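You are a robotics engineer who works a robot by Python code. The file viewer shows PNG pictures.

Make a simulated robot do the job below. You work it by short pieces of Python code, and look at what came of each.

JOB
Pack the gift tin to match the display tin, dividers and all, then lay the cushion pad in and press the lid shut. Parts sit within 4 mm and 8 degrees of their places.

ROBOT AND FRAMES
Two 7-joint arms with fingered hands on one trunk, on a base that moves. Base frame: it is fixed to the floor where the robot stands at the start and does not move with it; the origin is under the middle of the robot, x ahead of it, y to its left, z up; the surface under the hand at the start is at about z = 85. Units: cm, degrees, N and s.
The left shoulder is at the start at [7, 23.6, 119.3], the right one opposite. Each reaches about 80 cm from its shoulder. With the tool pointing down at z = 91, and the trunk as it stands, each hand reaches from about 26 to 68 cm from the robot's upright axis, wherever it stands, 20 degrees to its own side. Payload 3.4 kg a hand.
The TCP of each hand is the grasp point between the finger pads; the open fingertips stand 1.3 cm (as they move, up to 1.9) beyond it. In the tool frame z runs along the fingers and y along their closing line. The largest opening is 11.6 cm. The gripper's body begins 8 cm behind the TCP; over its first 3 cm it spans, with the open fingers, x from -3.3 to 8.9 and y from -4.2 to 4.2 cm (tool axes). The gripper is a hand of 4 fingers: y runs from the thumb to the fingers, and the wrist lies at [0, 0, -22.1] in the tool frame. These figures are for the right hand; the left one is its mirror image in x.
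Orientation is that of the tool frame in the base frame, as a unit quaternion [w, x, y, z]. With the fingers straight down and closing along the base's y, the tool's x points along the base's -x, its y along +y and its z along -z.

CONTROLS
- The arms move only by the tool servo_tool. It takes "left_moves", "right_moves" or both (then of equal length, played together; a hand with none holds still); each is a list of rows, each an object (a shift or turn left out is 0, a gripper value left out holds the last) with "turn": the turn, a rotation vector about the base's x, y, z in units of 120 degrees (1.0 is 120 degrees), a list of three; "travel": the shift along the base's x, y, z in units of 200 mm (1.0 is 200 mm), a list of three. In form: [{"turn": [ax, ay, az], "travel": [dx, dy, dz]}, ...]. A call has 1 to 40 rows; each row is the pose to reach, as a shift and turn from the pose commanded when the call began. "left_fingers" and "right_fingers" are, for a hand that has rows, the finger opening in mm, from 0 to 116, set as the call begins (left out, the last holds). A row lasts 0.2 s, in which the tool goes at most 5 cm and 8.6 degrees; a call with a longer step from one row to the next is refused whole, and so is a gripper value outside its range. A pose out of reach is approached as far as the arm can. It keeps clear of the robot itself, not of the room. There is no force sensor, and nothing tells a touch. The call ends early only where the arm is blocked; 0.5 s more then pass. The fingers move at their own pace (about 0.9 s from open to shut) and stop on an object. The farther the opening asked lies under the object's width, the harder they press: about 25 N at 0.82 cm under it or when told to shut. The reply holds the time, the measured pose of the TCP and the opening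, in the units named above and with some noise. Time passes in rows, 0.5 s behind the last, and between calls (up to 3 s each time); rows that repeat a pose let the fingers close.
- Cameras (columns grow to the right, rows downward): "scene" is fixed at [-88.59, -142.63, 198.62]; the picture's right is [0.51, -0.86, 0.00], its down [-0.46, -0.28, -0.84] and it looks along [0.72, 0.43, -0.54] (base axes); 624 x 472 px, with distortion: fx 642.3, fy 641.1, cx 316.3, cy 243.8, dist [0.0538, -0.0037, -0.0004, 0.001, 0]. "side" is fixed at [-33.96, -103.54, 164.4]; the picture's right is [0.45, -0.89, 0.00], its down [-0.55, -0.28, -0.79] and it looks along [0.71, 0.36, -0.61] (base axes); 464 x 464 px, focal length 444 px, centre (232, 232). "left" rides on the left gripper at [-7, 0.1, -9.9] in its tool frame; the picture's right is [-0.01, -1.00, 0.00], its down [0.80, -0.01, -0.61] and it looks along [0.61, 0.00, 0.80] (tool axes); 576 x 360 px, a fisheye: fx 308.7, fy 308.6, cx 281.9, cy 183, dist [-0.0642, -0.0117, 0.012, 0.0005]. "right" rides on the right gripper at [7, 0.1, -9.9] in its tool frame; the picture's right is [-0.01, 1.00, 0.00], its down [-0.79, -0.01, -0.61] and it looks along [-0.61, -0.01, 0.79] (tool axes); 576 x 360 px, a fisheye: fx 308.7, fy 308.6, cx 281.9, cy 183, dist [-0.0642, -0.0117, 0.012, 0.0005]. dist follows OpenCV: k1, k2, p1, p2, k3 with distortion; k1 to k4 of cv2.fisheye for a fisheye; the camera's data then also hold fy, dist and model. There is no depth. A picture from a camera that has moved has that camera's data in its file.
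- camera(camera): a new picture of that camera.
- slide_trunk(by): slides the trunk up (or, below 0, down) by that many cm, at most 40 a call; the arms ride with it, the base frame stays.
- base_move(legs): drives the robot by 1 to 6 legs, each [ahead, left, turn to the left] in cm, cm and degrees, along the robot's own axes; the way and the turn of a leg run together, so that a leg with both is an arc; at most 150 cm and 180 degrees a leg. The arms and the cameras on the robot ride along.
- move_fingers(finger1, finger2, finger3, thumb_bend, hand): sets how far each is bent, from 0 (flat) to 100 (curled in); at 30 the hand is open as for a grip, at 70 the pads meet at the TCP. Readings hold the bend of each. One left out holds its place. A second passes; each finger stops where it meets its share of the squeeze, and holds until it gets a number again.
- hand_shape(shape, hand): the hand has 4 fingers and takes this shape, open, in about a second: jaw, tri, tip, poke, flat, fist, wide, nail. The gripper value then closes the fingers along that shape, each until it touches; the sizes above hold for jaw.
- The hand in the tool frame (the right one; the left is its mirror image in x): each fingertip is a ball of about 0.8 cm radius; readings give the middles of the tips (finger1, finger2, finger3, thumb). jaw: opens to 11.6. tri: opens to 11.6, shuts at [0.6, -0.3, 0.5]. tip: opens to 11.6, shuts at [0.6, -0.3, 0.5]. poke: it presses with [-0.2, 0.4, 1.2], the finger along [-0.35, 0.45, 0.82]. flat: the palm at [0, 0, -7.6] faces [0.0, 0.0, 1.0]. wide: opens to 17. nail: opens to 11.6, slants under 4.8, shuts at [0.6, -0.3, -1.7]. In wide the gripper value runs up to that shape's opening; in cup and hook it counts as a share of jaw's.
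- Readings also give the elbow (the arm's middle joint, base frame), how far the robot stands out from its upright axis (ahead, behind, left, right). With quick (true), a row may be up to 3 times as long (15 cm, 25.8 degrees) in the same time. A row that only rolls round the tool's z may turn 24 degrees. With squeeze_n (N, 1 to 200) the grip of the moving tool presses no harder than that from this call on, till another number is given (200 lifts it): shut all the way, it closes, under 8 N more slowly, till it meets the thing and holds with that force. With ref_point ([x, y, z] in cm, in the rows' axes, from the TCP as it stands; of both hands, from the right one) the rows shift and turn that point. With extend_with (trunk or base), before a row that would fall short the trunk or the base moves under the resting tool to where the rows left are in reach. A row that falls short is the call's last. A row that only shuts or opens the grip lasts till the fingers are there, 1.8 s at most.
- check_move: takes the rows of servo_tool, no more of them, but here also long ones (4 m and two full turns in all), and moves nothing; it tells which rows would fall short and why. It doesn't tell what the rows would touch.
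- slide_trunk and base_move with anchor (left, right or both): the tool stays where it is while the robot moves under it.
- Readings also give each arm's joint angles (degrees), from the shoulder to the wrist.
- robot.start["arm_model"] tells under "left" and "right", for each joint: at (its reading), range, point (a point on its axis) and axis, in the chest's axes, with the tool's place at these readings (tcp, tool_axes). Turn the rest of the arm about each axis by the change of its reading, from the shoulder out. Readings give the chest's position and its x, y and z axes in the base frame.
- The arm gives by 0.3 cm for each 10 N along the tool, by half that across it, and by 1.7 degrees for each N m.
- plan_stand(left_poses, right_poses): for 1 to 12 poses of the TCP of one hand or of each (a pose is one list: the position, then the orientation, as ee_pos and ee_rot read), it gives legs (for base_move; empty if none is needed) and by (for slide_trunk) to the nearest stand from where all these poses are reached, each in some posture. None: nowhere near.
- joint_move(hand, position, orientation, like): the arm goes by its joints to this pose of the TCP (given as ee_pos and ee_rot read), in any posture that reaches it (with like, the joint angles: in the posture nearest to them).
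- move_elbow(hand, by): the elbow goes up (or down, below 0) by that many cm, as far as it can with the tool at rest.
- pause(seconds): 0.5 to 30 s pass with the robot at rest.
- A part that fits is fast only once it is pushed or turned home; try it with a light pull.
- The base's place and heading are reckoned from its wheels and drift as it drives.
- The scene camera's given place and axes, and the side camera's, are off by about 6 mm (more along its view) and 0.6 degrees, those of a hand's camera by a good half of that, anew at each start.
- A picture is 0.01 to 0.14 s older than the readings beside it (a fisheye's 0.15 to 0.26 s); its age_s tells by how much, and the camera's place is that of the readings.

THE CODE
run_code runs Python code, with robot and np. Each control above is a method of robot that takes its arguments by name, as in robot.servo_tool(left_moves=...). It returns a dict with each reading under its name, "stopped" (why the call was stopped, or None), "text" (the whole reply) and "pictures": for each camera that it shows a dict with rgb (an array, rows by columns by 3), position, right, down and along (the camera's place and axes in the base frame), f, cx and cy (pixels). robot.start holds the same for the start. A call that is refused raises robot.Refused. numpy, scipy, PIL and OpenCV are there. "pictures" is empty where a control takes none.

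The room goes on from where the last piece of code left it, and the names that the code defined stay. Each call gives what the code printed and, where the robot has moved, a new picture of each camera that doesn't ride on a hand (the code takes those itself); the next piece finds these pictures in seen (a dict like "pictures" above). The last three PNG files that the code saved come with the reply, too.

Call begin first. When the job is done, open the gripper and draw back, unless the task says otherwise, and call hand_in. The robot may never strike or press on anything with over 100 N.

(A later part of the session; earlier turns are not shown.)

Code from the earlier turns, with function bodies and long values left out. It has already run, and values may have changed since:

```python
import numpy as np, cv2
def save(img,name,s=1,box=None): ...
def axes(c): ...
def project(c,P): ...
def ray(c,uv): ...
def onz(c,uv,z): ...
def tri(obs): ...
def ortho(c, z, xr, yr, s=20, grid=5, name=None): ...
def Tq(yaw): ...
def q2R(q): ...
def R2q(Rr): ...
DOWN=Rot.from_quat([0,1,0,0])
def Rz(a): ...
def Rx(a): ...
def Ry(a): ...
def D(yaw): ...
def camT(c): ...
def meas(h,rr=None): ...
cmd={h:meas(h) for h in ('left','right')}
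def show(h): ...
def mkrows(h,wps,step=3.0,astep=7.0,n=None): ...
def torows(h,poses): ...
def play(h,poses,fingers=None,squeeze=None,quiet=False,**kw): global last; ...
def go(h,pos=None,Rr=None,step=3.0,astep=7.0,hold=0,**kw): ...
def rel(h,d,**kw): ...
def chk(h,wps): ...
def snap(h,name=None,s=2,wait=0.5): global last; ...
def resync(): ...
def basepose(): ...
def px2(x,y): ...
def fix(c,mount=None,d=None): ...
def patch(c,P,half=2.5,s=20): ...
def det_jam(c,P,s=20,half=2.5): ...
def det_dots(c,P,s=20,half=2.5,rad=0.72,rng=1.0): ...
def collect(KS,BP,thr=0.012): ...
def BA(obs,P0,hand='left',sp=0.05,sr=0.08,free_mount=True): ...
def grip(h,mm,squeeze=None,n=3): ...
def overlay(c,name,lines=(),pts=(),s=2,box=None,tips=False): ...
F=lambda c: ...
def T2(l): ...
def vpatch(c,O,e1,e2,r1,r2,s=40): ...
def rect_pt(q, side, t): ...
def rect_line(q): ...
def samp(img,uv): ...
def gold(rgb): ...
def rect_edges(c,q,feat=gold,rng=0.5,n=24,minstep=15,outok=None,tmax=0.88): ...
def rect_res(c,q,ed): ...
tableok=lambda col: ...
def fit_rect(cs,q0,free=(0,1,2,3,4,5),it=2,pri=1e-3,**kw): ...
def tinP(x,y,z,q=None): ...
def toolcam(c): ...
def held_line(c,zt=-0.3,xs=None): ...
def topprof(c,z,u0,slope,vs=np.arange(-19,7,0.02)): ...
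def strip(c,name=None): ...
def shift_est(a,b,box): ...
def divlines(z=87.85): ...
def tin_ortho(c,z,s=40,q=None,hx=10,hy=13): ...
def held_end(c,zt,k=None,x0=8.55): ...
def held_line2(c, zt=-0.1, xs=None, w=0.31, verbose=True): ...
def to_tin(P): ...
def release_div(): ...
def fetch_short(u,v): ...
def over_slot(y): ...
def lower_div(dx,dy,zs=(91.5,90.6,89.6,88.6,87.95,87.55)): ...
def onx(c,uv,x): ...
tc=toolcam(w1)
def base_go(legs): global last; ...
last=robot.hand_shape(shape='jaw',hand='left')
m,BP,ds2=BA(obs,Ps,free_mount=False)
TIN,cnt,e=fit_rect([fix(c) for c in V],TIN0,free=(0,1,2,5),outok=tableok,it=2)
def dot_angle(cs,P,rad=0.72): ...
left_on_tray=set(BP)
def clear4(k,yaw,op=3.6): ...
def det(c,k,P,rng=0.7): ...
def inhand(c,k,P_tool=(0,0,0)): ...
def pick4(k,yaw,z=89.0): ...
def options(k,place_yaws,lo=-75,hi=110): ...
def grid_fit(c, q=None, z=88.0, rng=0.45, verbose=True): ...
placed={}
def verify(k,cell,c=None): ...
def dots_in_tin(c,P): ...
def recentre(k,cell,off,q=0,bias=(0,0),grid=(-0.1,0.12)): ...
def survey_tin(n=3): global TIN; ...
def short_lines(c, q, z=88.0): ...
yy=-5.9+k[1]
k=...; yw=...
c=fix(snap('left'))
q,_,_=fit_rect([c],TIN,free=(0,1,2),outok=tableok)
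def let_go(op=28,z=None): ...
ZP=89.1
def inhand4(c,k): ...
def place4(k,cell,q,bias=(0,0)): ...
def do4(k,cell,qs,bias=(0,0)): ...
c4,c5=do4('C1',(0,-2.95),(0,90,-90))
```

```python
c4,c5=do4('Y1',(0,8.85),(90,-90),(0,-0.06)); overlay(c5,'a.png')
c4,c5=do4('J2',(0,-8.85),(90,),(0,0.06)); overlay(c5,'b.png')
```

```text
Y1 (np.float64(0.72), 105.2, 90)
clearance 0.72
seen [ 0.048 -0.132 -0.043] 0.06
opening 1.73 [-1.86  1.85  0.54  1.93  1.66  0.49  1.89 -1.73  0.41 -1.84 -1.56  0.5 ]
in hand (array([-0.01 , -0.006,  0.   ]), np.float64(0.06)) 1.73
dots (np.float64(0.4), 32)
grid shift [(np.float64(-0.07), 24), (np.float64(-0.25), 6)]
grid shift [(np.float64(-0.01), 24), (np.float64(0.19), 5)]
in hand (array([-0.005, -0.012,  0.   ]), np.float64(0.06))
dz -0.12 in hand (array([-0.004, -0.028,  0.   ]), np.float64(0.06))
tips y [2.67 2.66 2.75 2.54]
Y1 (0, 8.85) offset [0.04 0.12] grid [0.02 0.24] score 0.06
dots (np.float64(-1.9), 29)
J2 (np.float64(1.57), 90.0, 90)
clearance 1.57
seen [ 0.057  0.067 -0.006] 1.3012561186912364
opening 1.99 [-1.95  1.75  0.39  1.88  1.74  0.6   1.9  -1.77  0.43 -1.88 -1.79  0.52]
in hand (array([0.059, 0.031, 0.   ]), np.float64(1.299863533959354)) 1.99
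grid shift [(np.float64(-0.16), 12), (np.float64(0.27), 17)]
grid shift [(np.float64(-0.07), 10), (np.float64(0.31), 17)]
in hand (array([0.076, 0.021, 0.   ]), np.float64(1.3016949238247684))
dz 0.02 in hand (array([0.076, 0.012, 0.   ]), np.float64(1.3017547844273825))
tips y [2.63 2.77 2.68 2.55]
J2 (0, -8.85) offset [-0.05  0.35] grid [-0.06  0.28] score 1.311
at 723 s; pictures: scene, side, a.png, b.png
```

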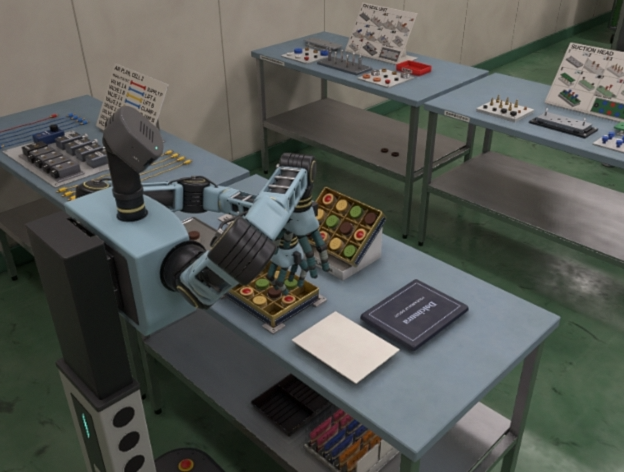

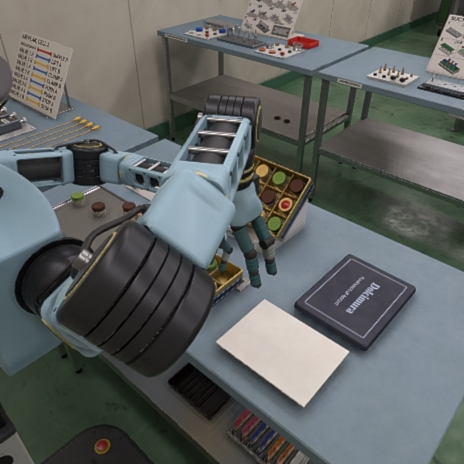

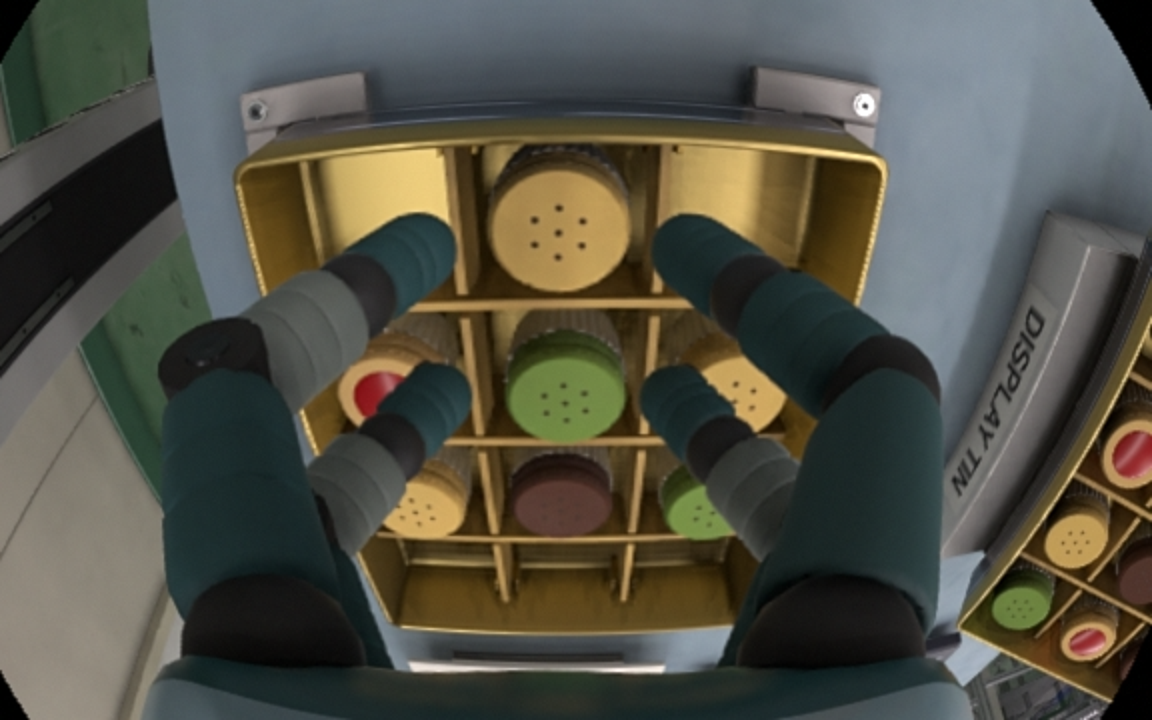

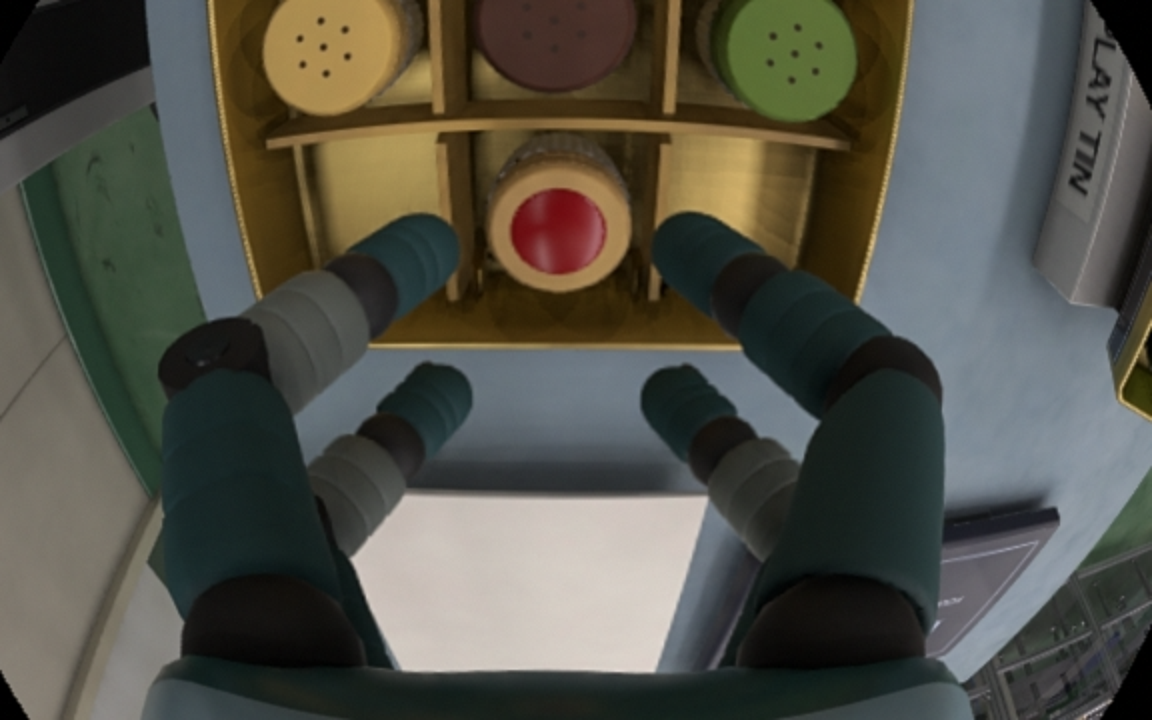

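```python
print([onx(tc,px2(*u),-1.9) for u in ((690,250),(745,292),(878,395))])
def finger_pts(y):
    dip=np.array([np.interp(y,[0.8,1.52,2.6,6.6],[1.85,2.44,3.26,6.09]),-1.27]); pip=np.array([np.interp(y,[0.8,1.52,2.6,6.6],[3.8,4.2,4.75,5.4]),np.interp(y,[0.8,2.6,6.6],[-3.5,-3.8,-4.27])])
    tip=np.array([y,0.45]); t=np.linspace(0,1,10)[:,None]
    return np.vstack([tip+(dip-tip)*t,dip+(pip-dip)*t]),np.r_[np.full(10,0.8),np.linspace(0.82,0.95,10)]
def boxd(P,lo,hi): return np.linalg.norm(np.maximum(np.maximum(np.array(lo)-P,P-np.array(hi)),0),axis=1)
def corner_clear(al,ya,yi,zc=88.55,off=0.0):
    Rr=Rz(45)*Ry(-al)*DOWN; c0=np.array([off*.707,off*.707,zc]); tcp=c0-Rr.apply([1.9,0,0.45]); out={}
    for nm,x,y in (('act',1.9,ya),('idle',-1.9,yi)):
        yz,r=finger_pts(y); P=tcp+Rr.apply(np.vstack([np.c_[np.full(20,x),s*yz[:,0],yz[:,1]] for s in (1,-1)])); r=np.r_[r,r]
        w=np.minimum(boxd(P,[2.84,-9,80],[3.2,3.2,89.7]),boxd(P,[-9,2.84,80],[3.2,3.2,89.7]))-r
        d=np.minimum(boxd(P,[-3.1,-9,80],[-2.8,3,88.02]),boxd(P,[-9,-3.1,80],[3,-2.8,88.02]))-r
        b=min((np.hypot(np.maximum(np.hypot(P[:,0]-a,P[:,1]-b_)-1.95,0),np.maximum(P[:,2]-88.95,0))-r).min() for a,b_ in ((-5.9,0),(0,-5.9)))
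        out[nm]=(round(w.min(),2),round(d.min(),2),round(b,2))
    return out,np.round(tcp,2),np.round(Rr.apply([0,0,1]),2)
for al in (20,25,30,35,40):
    print(al,'closed',corner_clear(al,2.7,2.45)[0],'idle shut',corner_clear(al,2.7,0.8)[0]['idle'],'open',corner_clear(al,3.05,3.05))
```

```text
[array([-1.9  , -2.611,  0.351]), array([-1.9  , -3.321, -1.213]), array([-1.9  , -4.762, -4.023])]
20 closed {'act': (np.float64(0.11), np.float64(0.24), np.float64(1.28)), 'idle': (np.float64(0.27), np.float64(3.42), np.float64(5.03))} idle shut (np.float64(-0.65), np.float64(4.14), np.float64(5.21)) open ({'act': (np.float64(-0.12), np.float64(0.03), np.float64(1.22)), 'idle': (np.float64(0.69), np.float64(3.23), np.float64(4.98))}, array([ 1.15,  1.15, 89.62]), array([ 0.24,  0.24, -0.94]))
25 closed {'act': (np.float64(0.13), np.float64(0.24), np.float64(1.15)), 'idle': (np.float64(0.27), np.float64(3.46), np.float64(4.9))} idle shut (np.float64(-0.34), np.float64(4.18), np.float64(5.07)) open ({'act': (np.float64(-0.12), np.float64(0.03), np.float64(1.11)), 'idle': (np.float64(0.66), np.float64(3.27), np.float64(4.86))}, array([ 1.08,  1.08, 89.76]), array([ 0.3 ,  0.3 , -0.91]))
30 closed {'act': (np.float64(0.13), np.float64(0.24), np.float64(1.01)), 'idle': (np.float64(0.34), np.float64(3.51), np.float64(4.76))} idle shut (np.float64(-0.05), np.float64(4.21), np.float64(4.91)) open ({'act': (np.float64(-0.12), np.float64(0.03), np.float64(0.97)), 'idle': (np.float64(0.69), np.float64(3.31), np.float64(4.73))}, array([ 1.  ,  1.  , 89.89]), array([ 0.35,  0.35, -0.87]))
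35 closed {'act': (np.float64(0.13), np.float64(0.23), np.float64(0.86)), 'idle': (np.float64(0.46), np.float64(3.55), np.float64(4.61))} idle shut (np.float64(0.23), np.float64(4.24), np.float64(4.75)) open ({'act': (np.float64(-0.12), np.float64(0.03), np.float64(0.82)), 'idle': (np.float64(0.75), np.float64(3.36), np.float64(4.58))}, array([ 0.92,  0.92, 90.01]), array([ 0.41,  0.41, -0.82]))
40 closed {'act': (np.float64(0.13), np.float64(0.21), np.float64(0.69)), 'idle': (np.float64(0.62), np.float64(3.58), np.float64(4.45))} idle shut (np.float64(0.51), np.float64(4.26), np.float64(4.58)) open ({'act': (np.float64(-0.12), np.float64(0.03), np.float64(0.66)), 'idle': (np.float64(0.84), np.float64(3.4), np.float64(4.43))}, array([ 0.82,  0.82, 90.12]), array([ 0.45,  0.45, -0.77]))
at 723 s; pictures: none, as the robot has not moved
```

```python
AL=25
def R2(th): return Rz(th)*Ry(-AL)*DOWN
def tcp2(P,th,zc): return np.array([P[0],P[1],zc])-R2(th).apply([1.9,0,0.45])
rel('left',[0,0,6],quiet=True); go('left',[48,-30,101],D(30),quiet=True)
for nm,cell,th in (('FL',(5.9,8.85),45),('FR',(5.9,-8.85),-45),('NL',(-5.9,8.85),135),('NR',(-5.9,-8.85),-135)):
    P=tinP(*cell,0)
    print(nm,chk('left',[([48,-30,101],R2(th/2)),(tcp2(P,th,97),R2(th)),(tcp2(P,th,88.5),None)]).split('\n')[0])
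for k in sorted(left_on_tray):
    for th in (-90,-45,0,45,90):
        print(k,BP[k][:2],th,chk('left',[([50,-12,101],R2(th)),(tcp2(BP[k],th,97),R2(th)),(tcp2(BP[k],th,88.5),None)]).split('\n')[0][:150])
```

```text
FL every row is in reach
FR every row is in reach
NL every row is in reach
NR every row is in reach
C2 [ 56.367 -10.135] -90 every row is in reach
C2 [ 56.367 -10.135] -45 every row is in reach
C2 [ 56.367 -10.135] 0 every row is in reach
C2 [ 56.367 -10.135] 45 every row is in reach
C2 [ 56.367 -10.135] 90 every row is in reach
C3 [50.116 -3.361] -90 left hand would fall short: row 7 (row 7: joint 7 at its end (1 is at the shoulder); short by 1.1 cm and 0.0 degrees; another posture of the arm reach
C3 [50.116 -3.361] -45 every row is in reach
C3 [50.116 -3.361] 0 every row is in reach
C3 [50.116 -3.361] 45 every row is in reach
C3 [50.116 -3.361] 90 every row is in reach
G2 [49.061  6.17 ] -90 left hand would fall short: row 7, 8 (row 7: joint 7 at its end (1 is at the shoulder); short by 5.7 cm and 0.0 degrees; another posture of the arm re
G2 [49.061  6.17 ] -45 every row is in reach
G2 [49.061  6.17 ] 0 every row is in reach
G2 [49.061  6.17 ] 45 every row is in reach
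G2 [49.061  6.17 ] 90 every row is in reach
J1 [ 56.899 -15.308] -90 every row is in reach
J1 [ 56.899 -15.308] -45 every row is in reach
J1 [ 56.899 -15.308] 0 every row is in reach
J1 [ 56.899 -15.308] 45 every row is in reach
J1 [ 56.899 -15.308] 90 every row is in reach
at 727 s; pictures: scene, side
```

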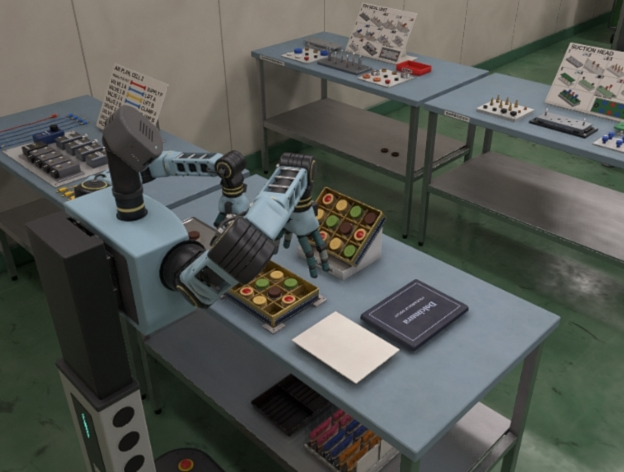

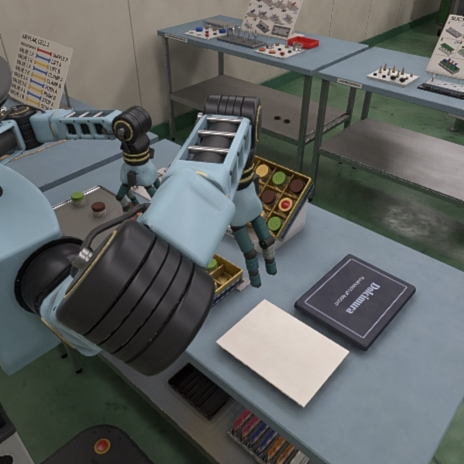

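```python
ZB=88.55
def ballmid(c=None):
    p,Rr=cmd['left'] if c is None else c['cmd']; return p+Rr.apply([1.9,0,0.45])
def inhand2(c,k):
    P=ballmid(c)+[0,0,89.0-ZB]; d=det(c,k,P); return None if d is None else (d[0]-P,d[1])
def pick2(k,th):
    P=BP[k].copy()
    go('left',tcp2(P,th,99),R2(th),fingers=54,squeeze=200,quiet=True); go('left',tcp2(P,th,92),step=1.5,quiet=True)
    c=fix(snap('left')); d=det(c,k,P*[1,1,0]+[0,0,89.0]); e=d[0]-P; print('seen',e,d[1]); assert np.hypot(*e[:2])<0.45 and d[1]>0.02
    go('left',tcp2(P+e,th,89.9),step=0.7,quiet=True)
    c=fix(snap('left')); d=det(c,k,P*[1,1,0]+[0,0,89.0]); e=d[0]-P; print('seen',e,d[1]); assert np.hypot(*e[:2])<0.45 and d[1]>0.02
    go('left',tcp2(P+e,th,ZB),step=0.5,quiet=True); c0=fix(snap('left')); print('before closing',inhand2(c0,k))
    play('left',[cmd['left']]*7,fingers=33,squeeze=8,quiet=True); print('opening',last['left_opening'],np.array(last['left_fingertips']).ravel())
    c1=fix(snap('left')); print('closed',inhand2(c1,k))
    rel('left',[0,0,0.6],step=0.3,quiet=True); c2=fix(snap('left')); print('lifted',inhand2(c2,k),np.array(last['left_fingertips']).ravel())
    return c0,c1,c2
go('left',[54,-14,101],R2(71.4),quiet=True)
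c0,c1,c2=pick2('C2',71.4); overlay(c0,'a.png',tips=True); overlay(c2,'b.png',tips=True)
```

```text
seen [-0.012 -0.119 -0.002] 0.059617772882100184
seen [ 0.026 -0.05  -0.002] 0.05747913724246093
before closing (array([ 0.021, -0.029,  0.   ]), np.float64(0.05914253680082642))
opening 3.34 [-1.91  2.49  0.41  1.83  2.58  0.49  1.92 -2.64  0.47 -1.9  -2.37  0.5 ]
closed (array([ 0.037, -0.029,  0.   ]), np.float64(0.057494917674852805))
lifted (array([ 0.014, -0.02 ,  0.   ]), np.float64(0.05453467585046011)) [-1.91  2.49  0.41  1.88  2.66  0.47  1.92 -2.64  0.47 -1.9  -2.37  0.5 ]
at 742 s; pictures: scene, side, a.png, b.png
```

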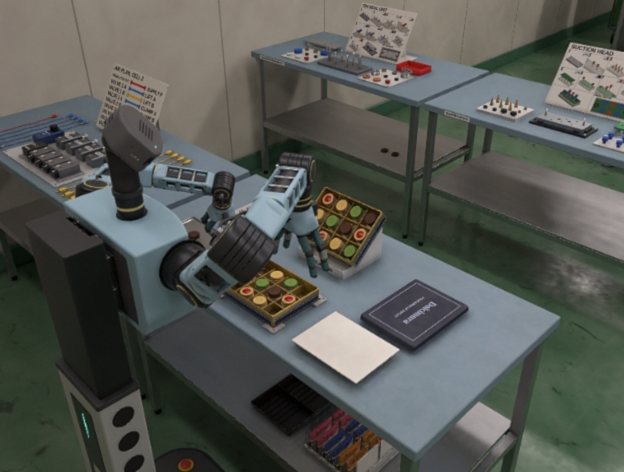

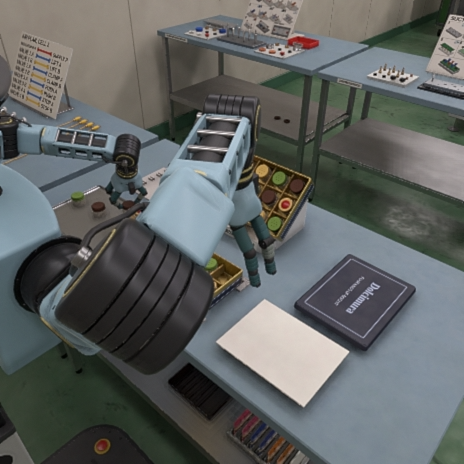

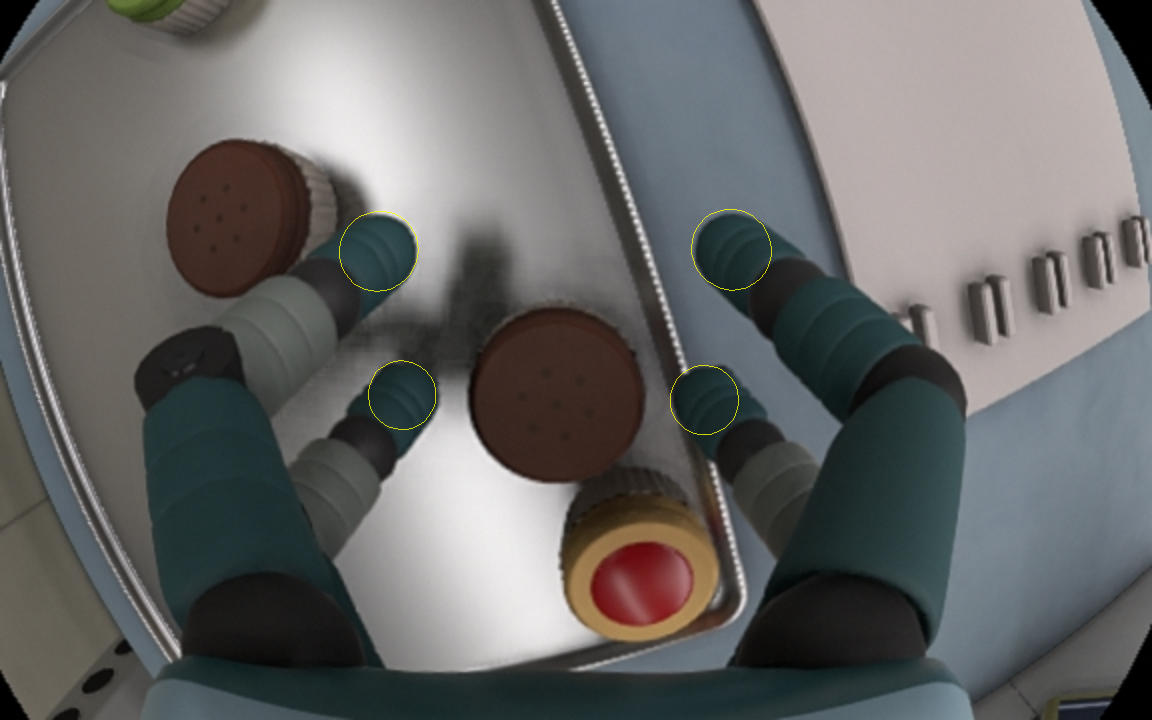

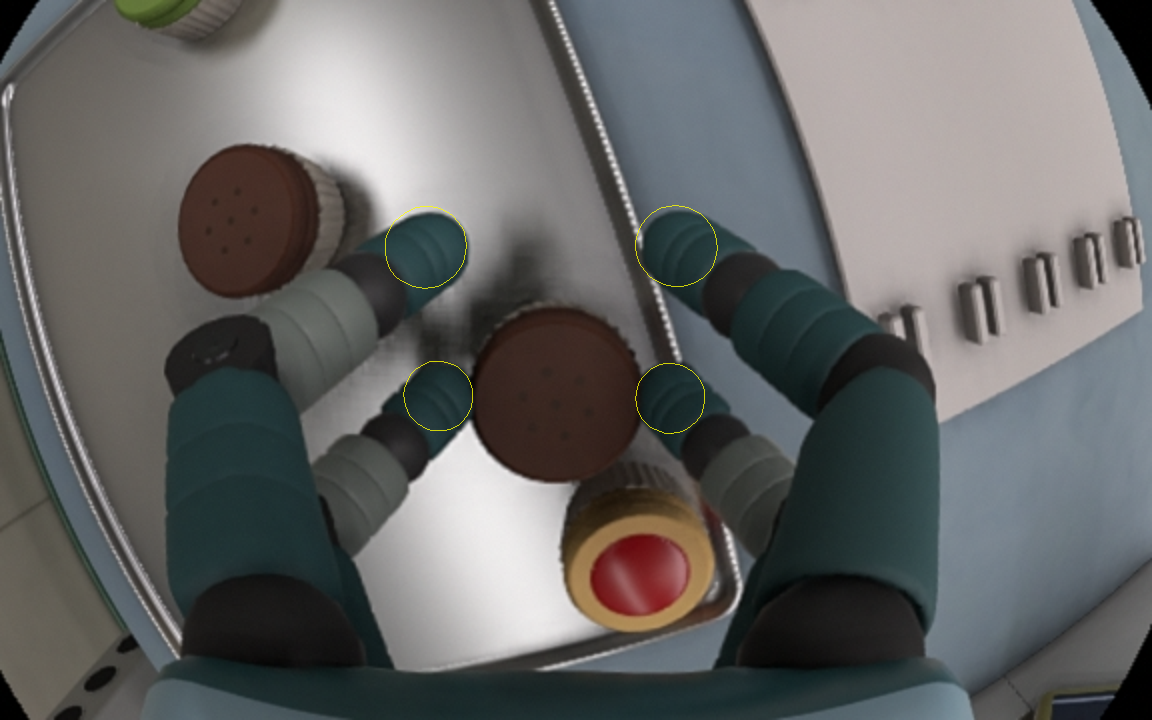

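```python
last=robot.pause(seconds=2); c3=fix(snap('left')); print(inhand2(c3,'C2'),shift_est(c2,c3,(245,165,312,235)))
rel('left',[0,0,6],step=1.0,quiet=True); c4=fix(snap('left')); print(inhand2(c4,'C2'),shift_est(c2,c4,(245,165,312,235)))
def over_corner(k,cell,th,th0):
    th=th+TIN[2]; P=tinP(*cell,0)
    go('left',tcp2([49,-28],(th+th0)/2,96),R2((th+th0)/2),step=2,astep=5,quiet=True); go('left',tcp2(P,th,95.5),R2(th),step=2,astep=5,quiet=True)
    go('left',tcp2(P,th,93.3),step=1.0,quiet=True); c=fix(snap('left')); ih=inhand2(c,k); print('in hand',ih)
    if k[0]!='J': print('dots',dots_in_tin(c,ballmid()+[0,0,0.45]+ih[0]))
    grid_fit(c); print(fit_rect([c],TIN,free=(0,1),outok=tableok)); show('left'); return c
c=over_corner('C2',(5.9,-8.85),-45,71.4); overlay(c,'a.png',lines=[rect_line(TIN)]+divlines(88.0),tips=True)
```

```text
(array([-0.015, -0.012,  0.   ]), np.float64(0.05700922160201468)) [-0.15  0.07]
(array([ 0.072, -0.041,  0.   ]), np.float64(0.058581053083048985)) [1.42 0.25]
in hand (array([-0.027, -0.005,  0.   ]), np.float64(0.06))
dots (np.float64(-0.5), 8)
grid shift [(np.float64(-0.14), 16), (np.float64(0.35), 16)]
(array([ 48.006, -43.16 ,   0.898,   9.08 ,  12.024,  89.65 ]), [[10, 0, 0, 12]], np.float64(0.013043241341430978))
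left pos [ 55.26 -53.07  94.47] err [ 0.04  0.03 -0.04] rot err [ 0.01 -0.35 -0.07] open 3.32 j [80.6, 10.8, -90.4, 89.4, -115.1, 67.5, -51.0] elbow [ 40.2 -17.  116.1] stop None
at 755 s; pictures: scene, side, a.png
```

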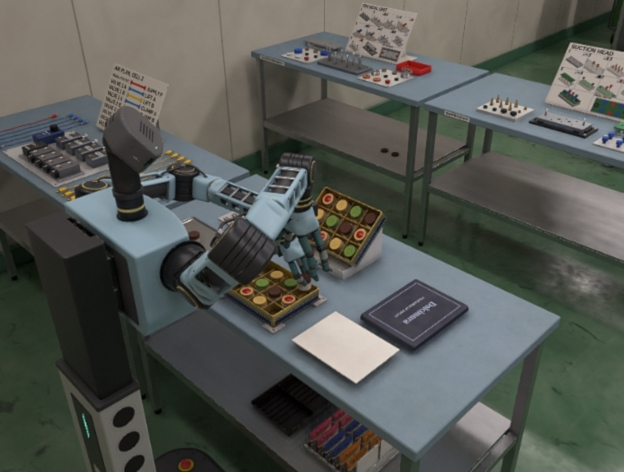

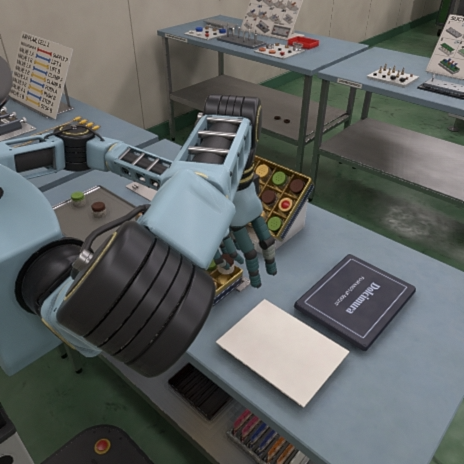

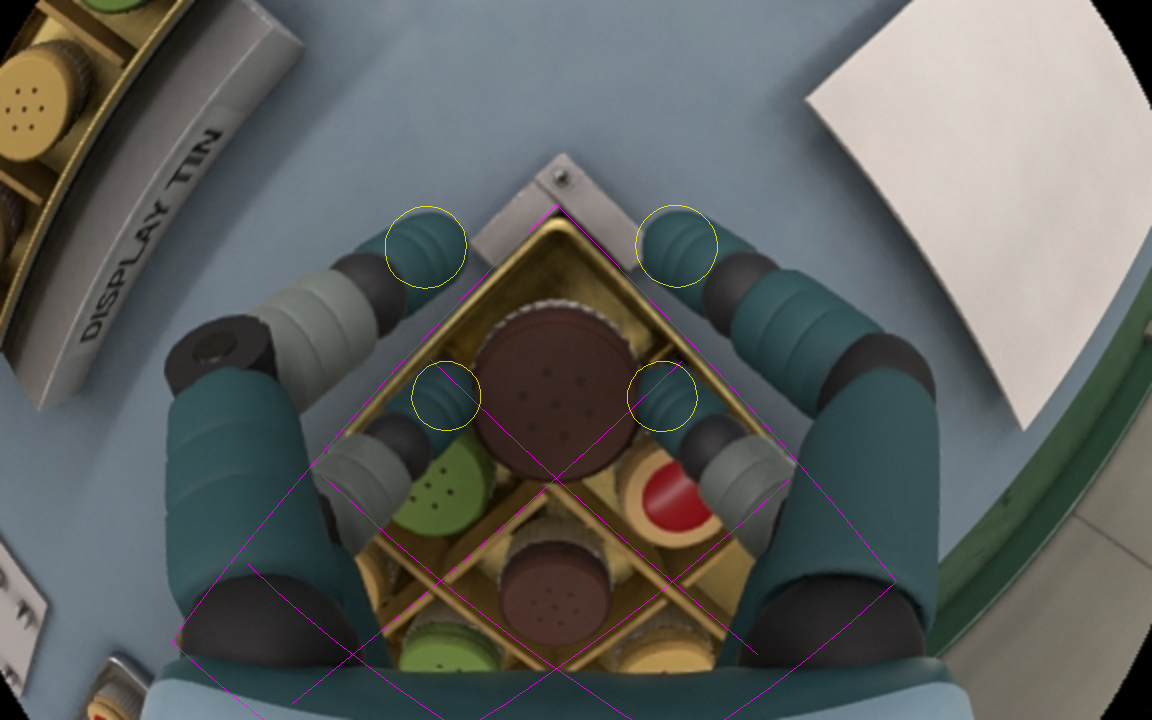

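```python
print(last['left_fingertips'])
def corner_target(c,k,cell,inb=0.08):
    q,cnt,e=fit_rect([c],TIN,free=(0,1),outok=lambda col: col[2]>col[0]-12 and col[0]>55,n=48,tmax=0.94,rng=0.6); ih=inhand2(c,k)
    print('rim shift',np.round(q[:2]-TIN[:2],2),cnt,round(e,3),'in hand',np.round(ih[0][:2],2))
    assert np.abs(q[:2]-TIN[:2]).max()<0.5 and np.hypot(*ih[0][:2])<0.35
    t=np.array(cell)-inb*np.sign(cell); return tinP(*t,0,q)-0.5*ih[0]*[1,1,0]
cell=(5.9,-8.85); th=-45+TIN[2]
P=corner_target(c,'C2',cell); go('left',tcp2(P,th,90.6),step=0.6,quiet=True); c=fix(snap('left'))
P=corner_target(c,'C2',cell); go('left',tcp2(P,th,89.3),step=0.3,quiet=True); c=fix(snap('left')); P=corner_target(c,'C2',cell); print(last['left_fingertips']); show('left')
overlay(c,'a.png',s=4,box=(130,40,430,300),tips=True)
```

```text
[[-1.91, 2.49, 0.41], [1.93, 2.49, 0.53], [1.88, -2.45, 0.49], [-1.9, -2.37, 0.5]]
rim shift [-0.09  0.11] [[25, 0, 0, 30]] 0.018 in hand [-0.03 -0.01]
rim shift [-0.16  0.09] [[26, 0, 0, 26]] 0.031 in hand [-0.03 -0.01]
rim shift [-0.11  0.12] [[17, 0, 1, 16]] 0.011 in hand [-0.02 -0.01]
[[-1.91, 2.49, 0.41], [1.93, 2.49, 0.53], [1.88, -2.45, 0.49], [-1.9, -2.37, 0.5]]
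left pos [ 55.03 -52.96  90.53] err [ 0.04 -0.04  0.02] rot err [-0.1  -0.32 -0.09] open 3.3 j [77.0, 10.5, -93.4, 87.8, -118.8, 63.7, -50.3] elbow [ 39.6 -17.3 114.5] stop None
at 759 s; pictures: scene, side, a.png
```

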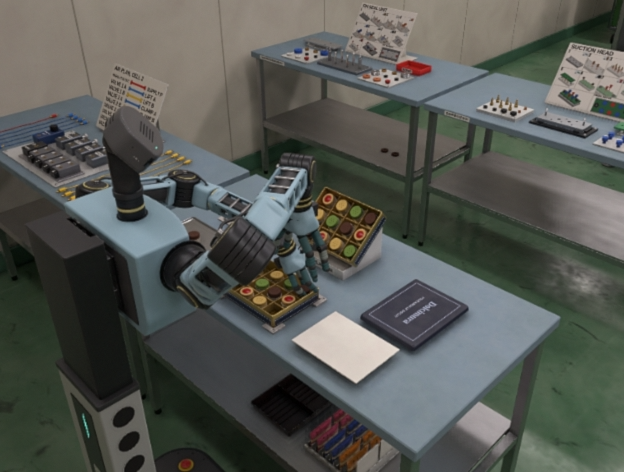

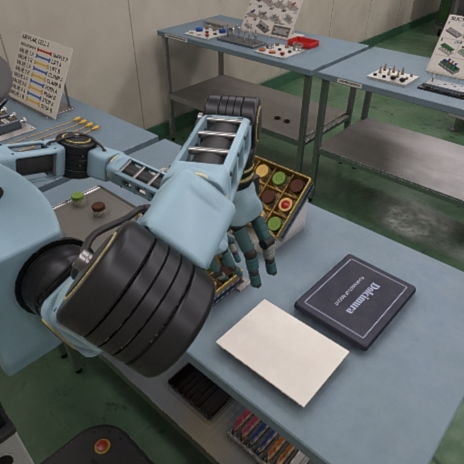

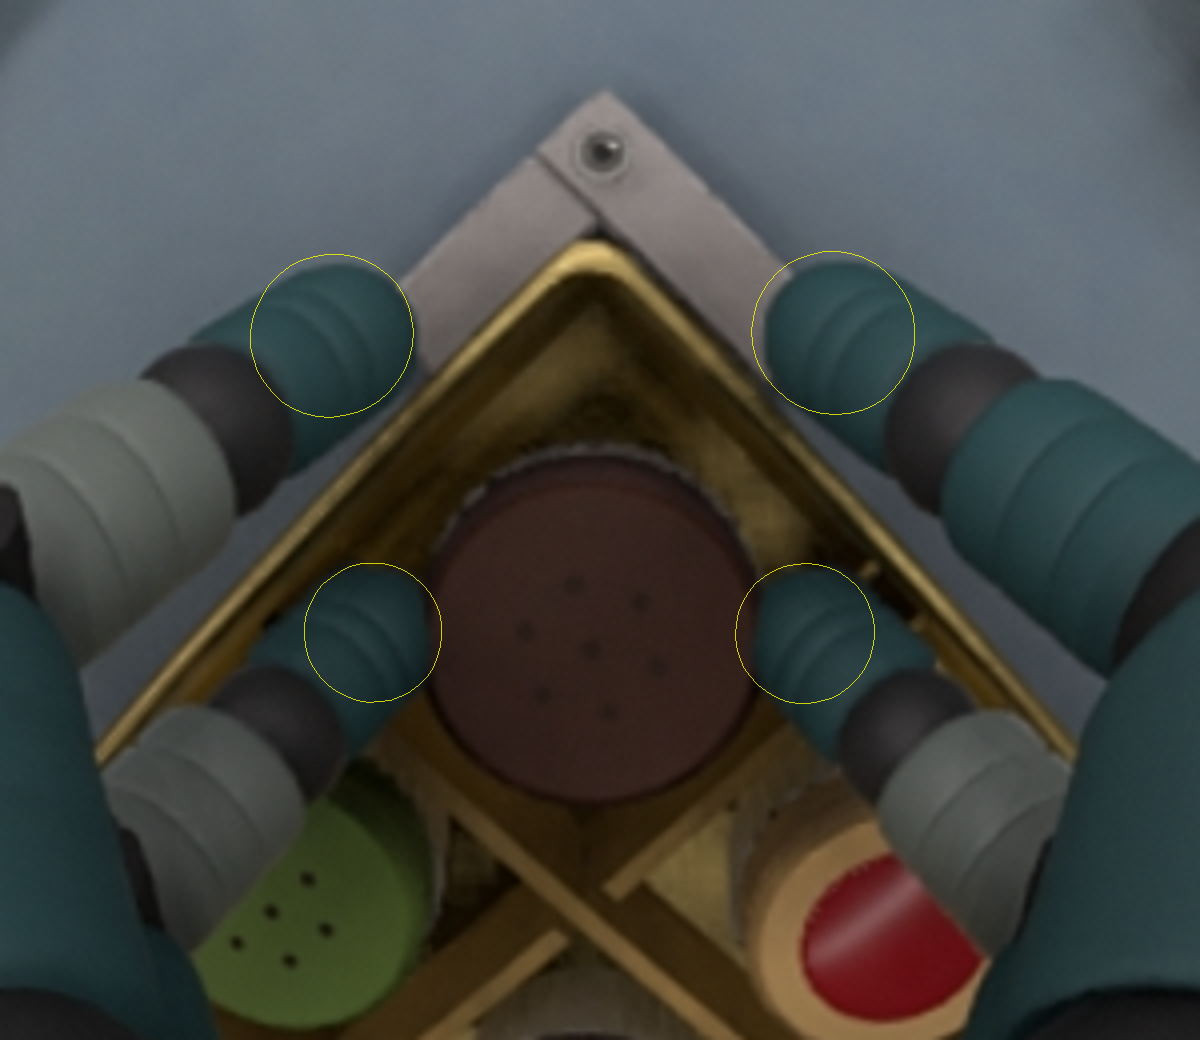

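```python
def set2(k,cell,P,th):
    go('left',tcp2(P,th,ZB-0.15),step=0.2,quiet=True); c1=fix(snap('left')); print('down',inhand2(c1,k),'dz %.2f'%(meas('left')[0][2]-cmd['left'][0][2]))
    play('left',[cmd['left']]*6,fingers=43,quiet=True); print('tips',np.abs(np.array(last['left_fingertips'])[:,1]))
    C=Rz(th).apply([1,0,0])
    rel('left',-0.15*C+[0,0,0.5],step=0.15,quiet=True); play('left',[cmd['left']]*5,fingers=50,quiet=True); y=np.abs(np.array(last['left_fingertips'])[:,1]); print('tips',y)
    c2=fix(snap('left')); assert y.min()>2.9
    rel('left',-0.3*C+[0,0,1.0],step=0.3,quiet=True); c3=fix(snap('left'))
    Pb=tinP(*cell,88.93); d=det(c3,k,Pb); print('after small rise',np.round(d[0]-Pb,2),d[1]); 
    rel('left',[0,0,4],step=1.0,quiet=True); c=fix(snap('left')); d=det(c,k,Pb); q,cnt,e=fit_rect([c],TIN,free=(0,1),outok=tableok,n=48,rng=0.6)
    print(k,cell,'offset by rim',np.round(Rz(-q[2]).apply(d[0]-tinP(*cell,88.93,q))[:2],2),d[1]); placed[k]=cell; left_on_tray.discard(k)
    if k[0]!='J': print('dots',dots_in_tin(c,d[0]))
    return c2,c
c2,c=set2('C2',cell,P,th); overlay(c2,'a.png',s=4,box=(130,40,430,300),tips=True); overlay(c,'b.png')
```

```text
down (array([-0.033, -0.007,  0.   ]), np.float64(0.06)) dz 0.05
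tips [2.9  2.57 2.61 2.94]
tips [3.3  3.22 3.18 3.32]
after small rise [-0.22  0.2   0.  ] 0.06
C2 (5.9, -8.85) offset by rim [-0.2   0.21] 0.06
dots (np.float64(-1.5), 8)
at 770 s; pictures: scene, side, a.png, b.png
```

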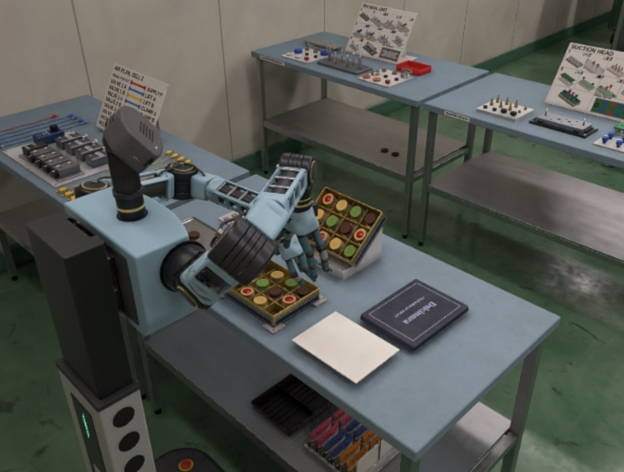

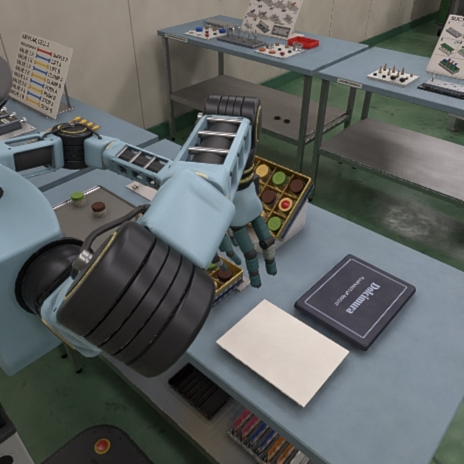

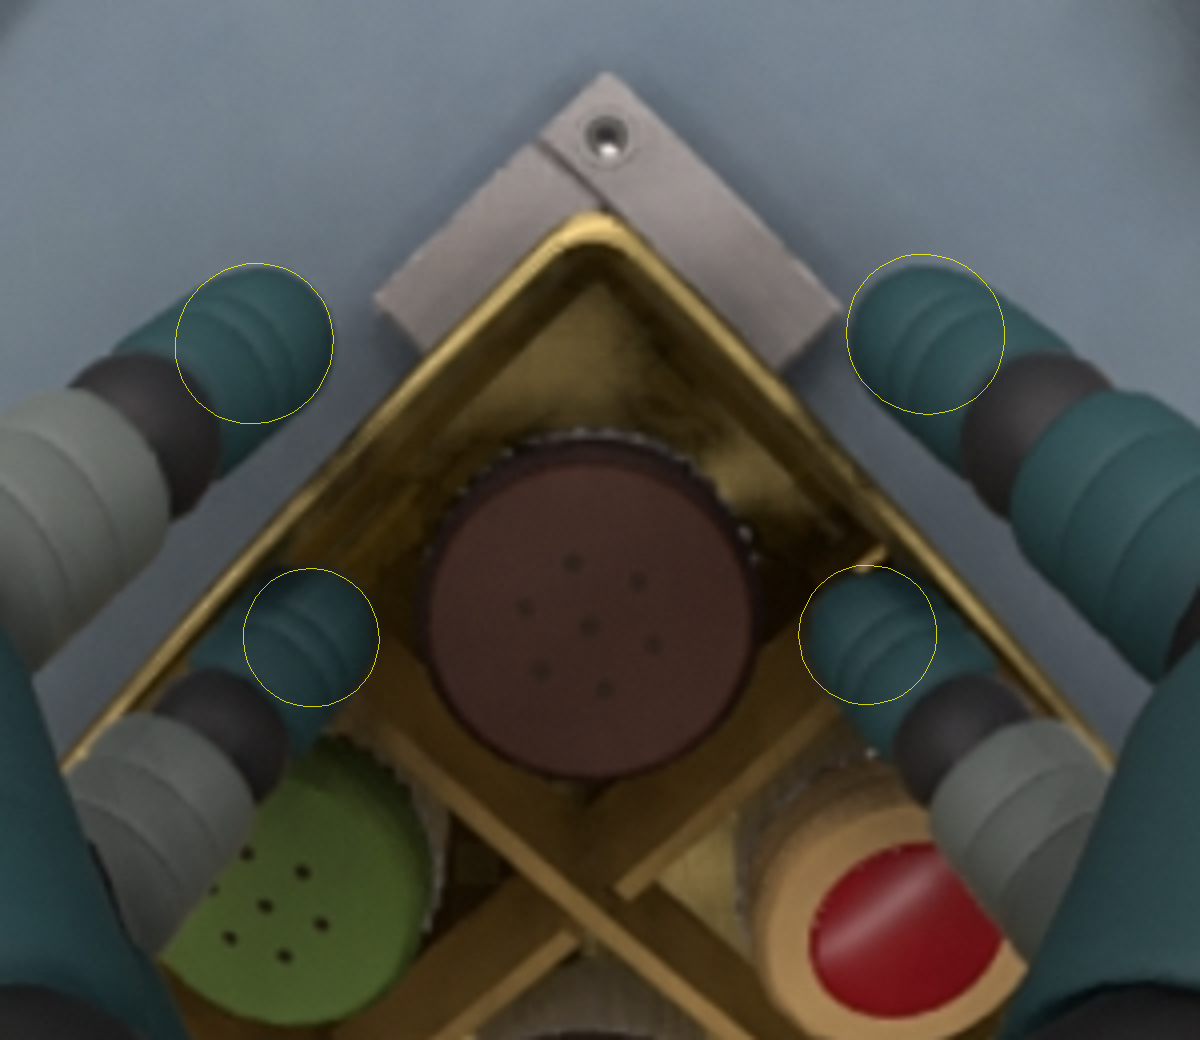

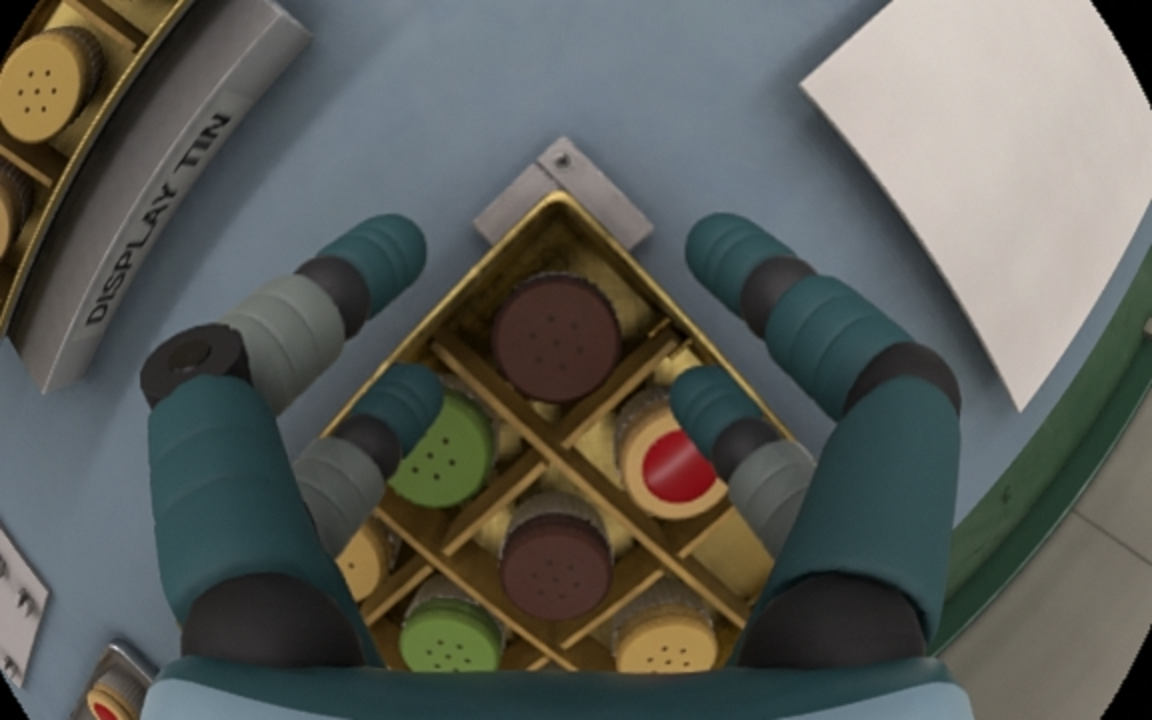

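```python
ZB=88.6
def set2(k,cell,P,th):
    go('left',tcp2(P,th,ZB-0.08),step=0.2,quiet=True); c1=fix(snap('left')); print('down',inhand2(c1,k),'dz %.2f'%(meas('left')[0][2]-cmd['left'][0][2]))
    play('left',[cmd['left']]*6,fingers=42,quiet=True); print('tips',np.abs(np.array(last['left_fingertips'])[:,1]))
    C=Rz(th).apply([1,0,0])
    rel('left',-0.05*C+[0,0,0.3],step=0.15,quiet=True); print('tips',np.abs(np.array(last['left_fingertips'])[:,1]))
    rel('left',-0.2*C+[0,0,0.2],step=0.15,quiet=True); play('left',[cmd['left']]*5,fingers=48,quiet=True); y=np.abs(np.array(last['left_fingertips'])[:,1]); print('tips',y)
    c2=fix(snap('left')); assert y.min()>2.9
    rel('left',-0.3*C+[0,0,1.0],step=0.3,quiet=True); c3=fix(snap('left'))
    Pb=tinP(*cell,88.93); d=det(c3,k,Pb); print('after small rise',np.round(d[0]-Pb,2),d[1]); 
    rel('left',[0,0,4],step=1.0,quiet=True); c=fix(snap('left')); d=det(c,k,Pb); q,cnt,e=fit_rect([c],TIN,free=(0,1),outok=tableok,n=48,rng=0.6)
    print(k,cell,'offset by rim',np.round(Rz(-q[2]).apply(d[0]-tinP(*cell,88.93,q))[:2],2),d[1]); placed[k]=cell; left_on_tray.discard(k)
    if k[0]!='J': print('dots',dots_in_tin(c,d[0]))
    return c2,c
def do2(k,cell,th,thp):
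    p=cmd['left'][0].copy(); p[2]=100; go('left',p,quiet=True)
    th0=np.degrees((cmd['left'][1]*R2(0).inv()).as_rotvec()[2])
    go('left',[50,-28,101],R2((th0+thp)/2),quiet=True); go('left',[BP[k][0],BP[k][1]-3,101],R2(thp),quiet=True)
    c0,c1,c2=pick2(k,thp); s=shift_est(c1,c2,(255,175,302,225)); print('stayed in hand?',s,inhand2(c2,k)); assert np.hypot(*inhand2(c2,k)[0][:2])<0.25 and np.abs(s).max()<1.5
    rel('left',[0,0,6],step=1.0,quiet=True)
    c=over_corner(k,cell,th,thp); th=th+TIN[2]
    P=corner_target(c,k,cell,0); go('left',tcp2(P,th,90.6),step=0.6,quiet=True); c=fix(snap('left'))
    P=corner_target(c,k,cell,0); go('left',tcp2(P,th,89.3),step=0.3,quiet=True); c=fix(snap('left')); P=corner_target(c,k,cell,0)
    return set2(k,cell,P,th)
c2,c=do2('J1',(5.9,8.85),45,45); overlay(c2,'a.png',s=4,box=(130,40,430,300),tips=True); overlay(c,'b.png')
```

```text
seen [ 0.    -0.201  0.043] 1.2954536578083997
seen [-0.013 -0.08   0.043] 1.291221416497044
before closing (array([ 0.016, -0.038,  0.   ]), np.float64(1.2965890276821395))
opening 3.25 [-1.87  2.35  0.54  1.89  2.53  0.49  1.95 -2.62  0.48 -1.83 -2.4   0.42]
closed (array([-0.01 , -0.029,  0.   ]), np.float64(1.295012722362124))
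lifted (array([ 0.035, -0.036,  0.   ]), np.float64(1.291811915329959)) [-1.87  2.35  0.54  1.84  2.47  0.5   1.95 -2.62  0.48 -1.83 -2.4   0.42]
stayed in hand? [ 0.93 -0.5 ] (array([ 0.035, -0.036,  0.   ]), np.float64(1.291811915329959))
in hand (array([ 0.031, -0.057,  0.   ]), np.float64(1.2901360673592617))
grid shift [(np.float64(0.11), 16), (np.float64(0.07), 16)]
(array([ 48.186, -43.433,   0.898,   9.08 ,  12.024,  89.65 ]), [[12, 6, 0, 0]], np.float64(0.009845761433243894))
left pos [ 54.9  -33.27  94.45] err [-0.   -0.04 -0.06] rot err [ 0.25 -0.03 -0.2 ] open 3.23 j [81.8, 23.8, -92.3, 100.3, -119.7, 99.9, 32.7] elbow [ 39.1 -10.9 117.3] stop None
rim shift [ 0.11 -0.17] [[29, 18, 0, 0]] 0.009 in hand [ 0.03 -0.06]
rim shift [ 0.13 -0.03] [[24, 16, 0, 0]] 0.019 in hand [ 0.01 -0.04]
rim shift [ 0.14 -0.08] [[19, 16, 0, 0]] 0.021 in hand [-0.01 -0.03]
down (array([-0.012, -0.03 ,  0.   ]), np.float64(1.2940197441895296)) dz -0.02
tips [2.82 2.6  2.63 2.95]
tips [2.82 2.78 2.76 2.95]
tips [3.19 3.18 3.12 3.23]
after small rise [ 0.09 -0.03  0.  ] 1.2991553149011603
J1 (5.9, 8.85) offset by rim [-0.01  0.02] 1.292581155107969
at 812 s; pictures: scene, side, a.png, b.png
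```

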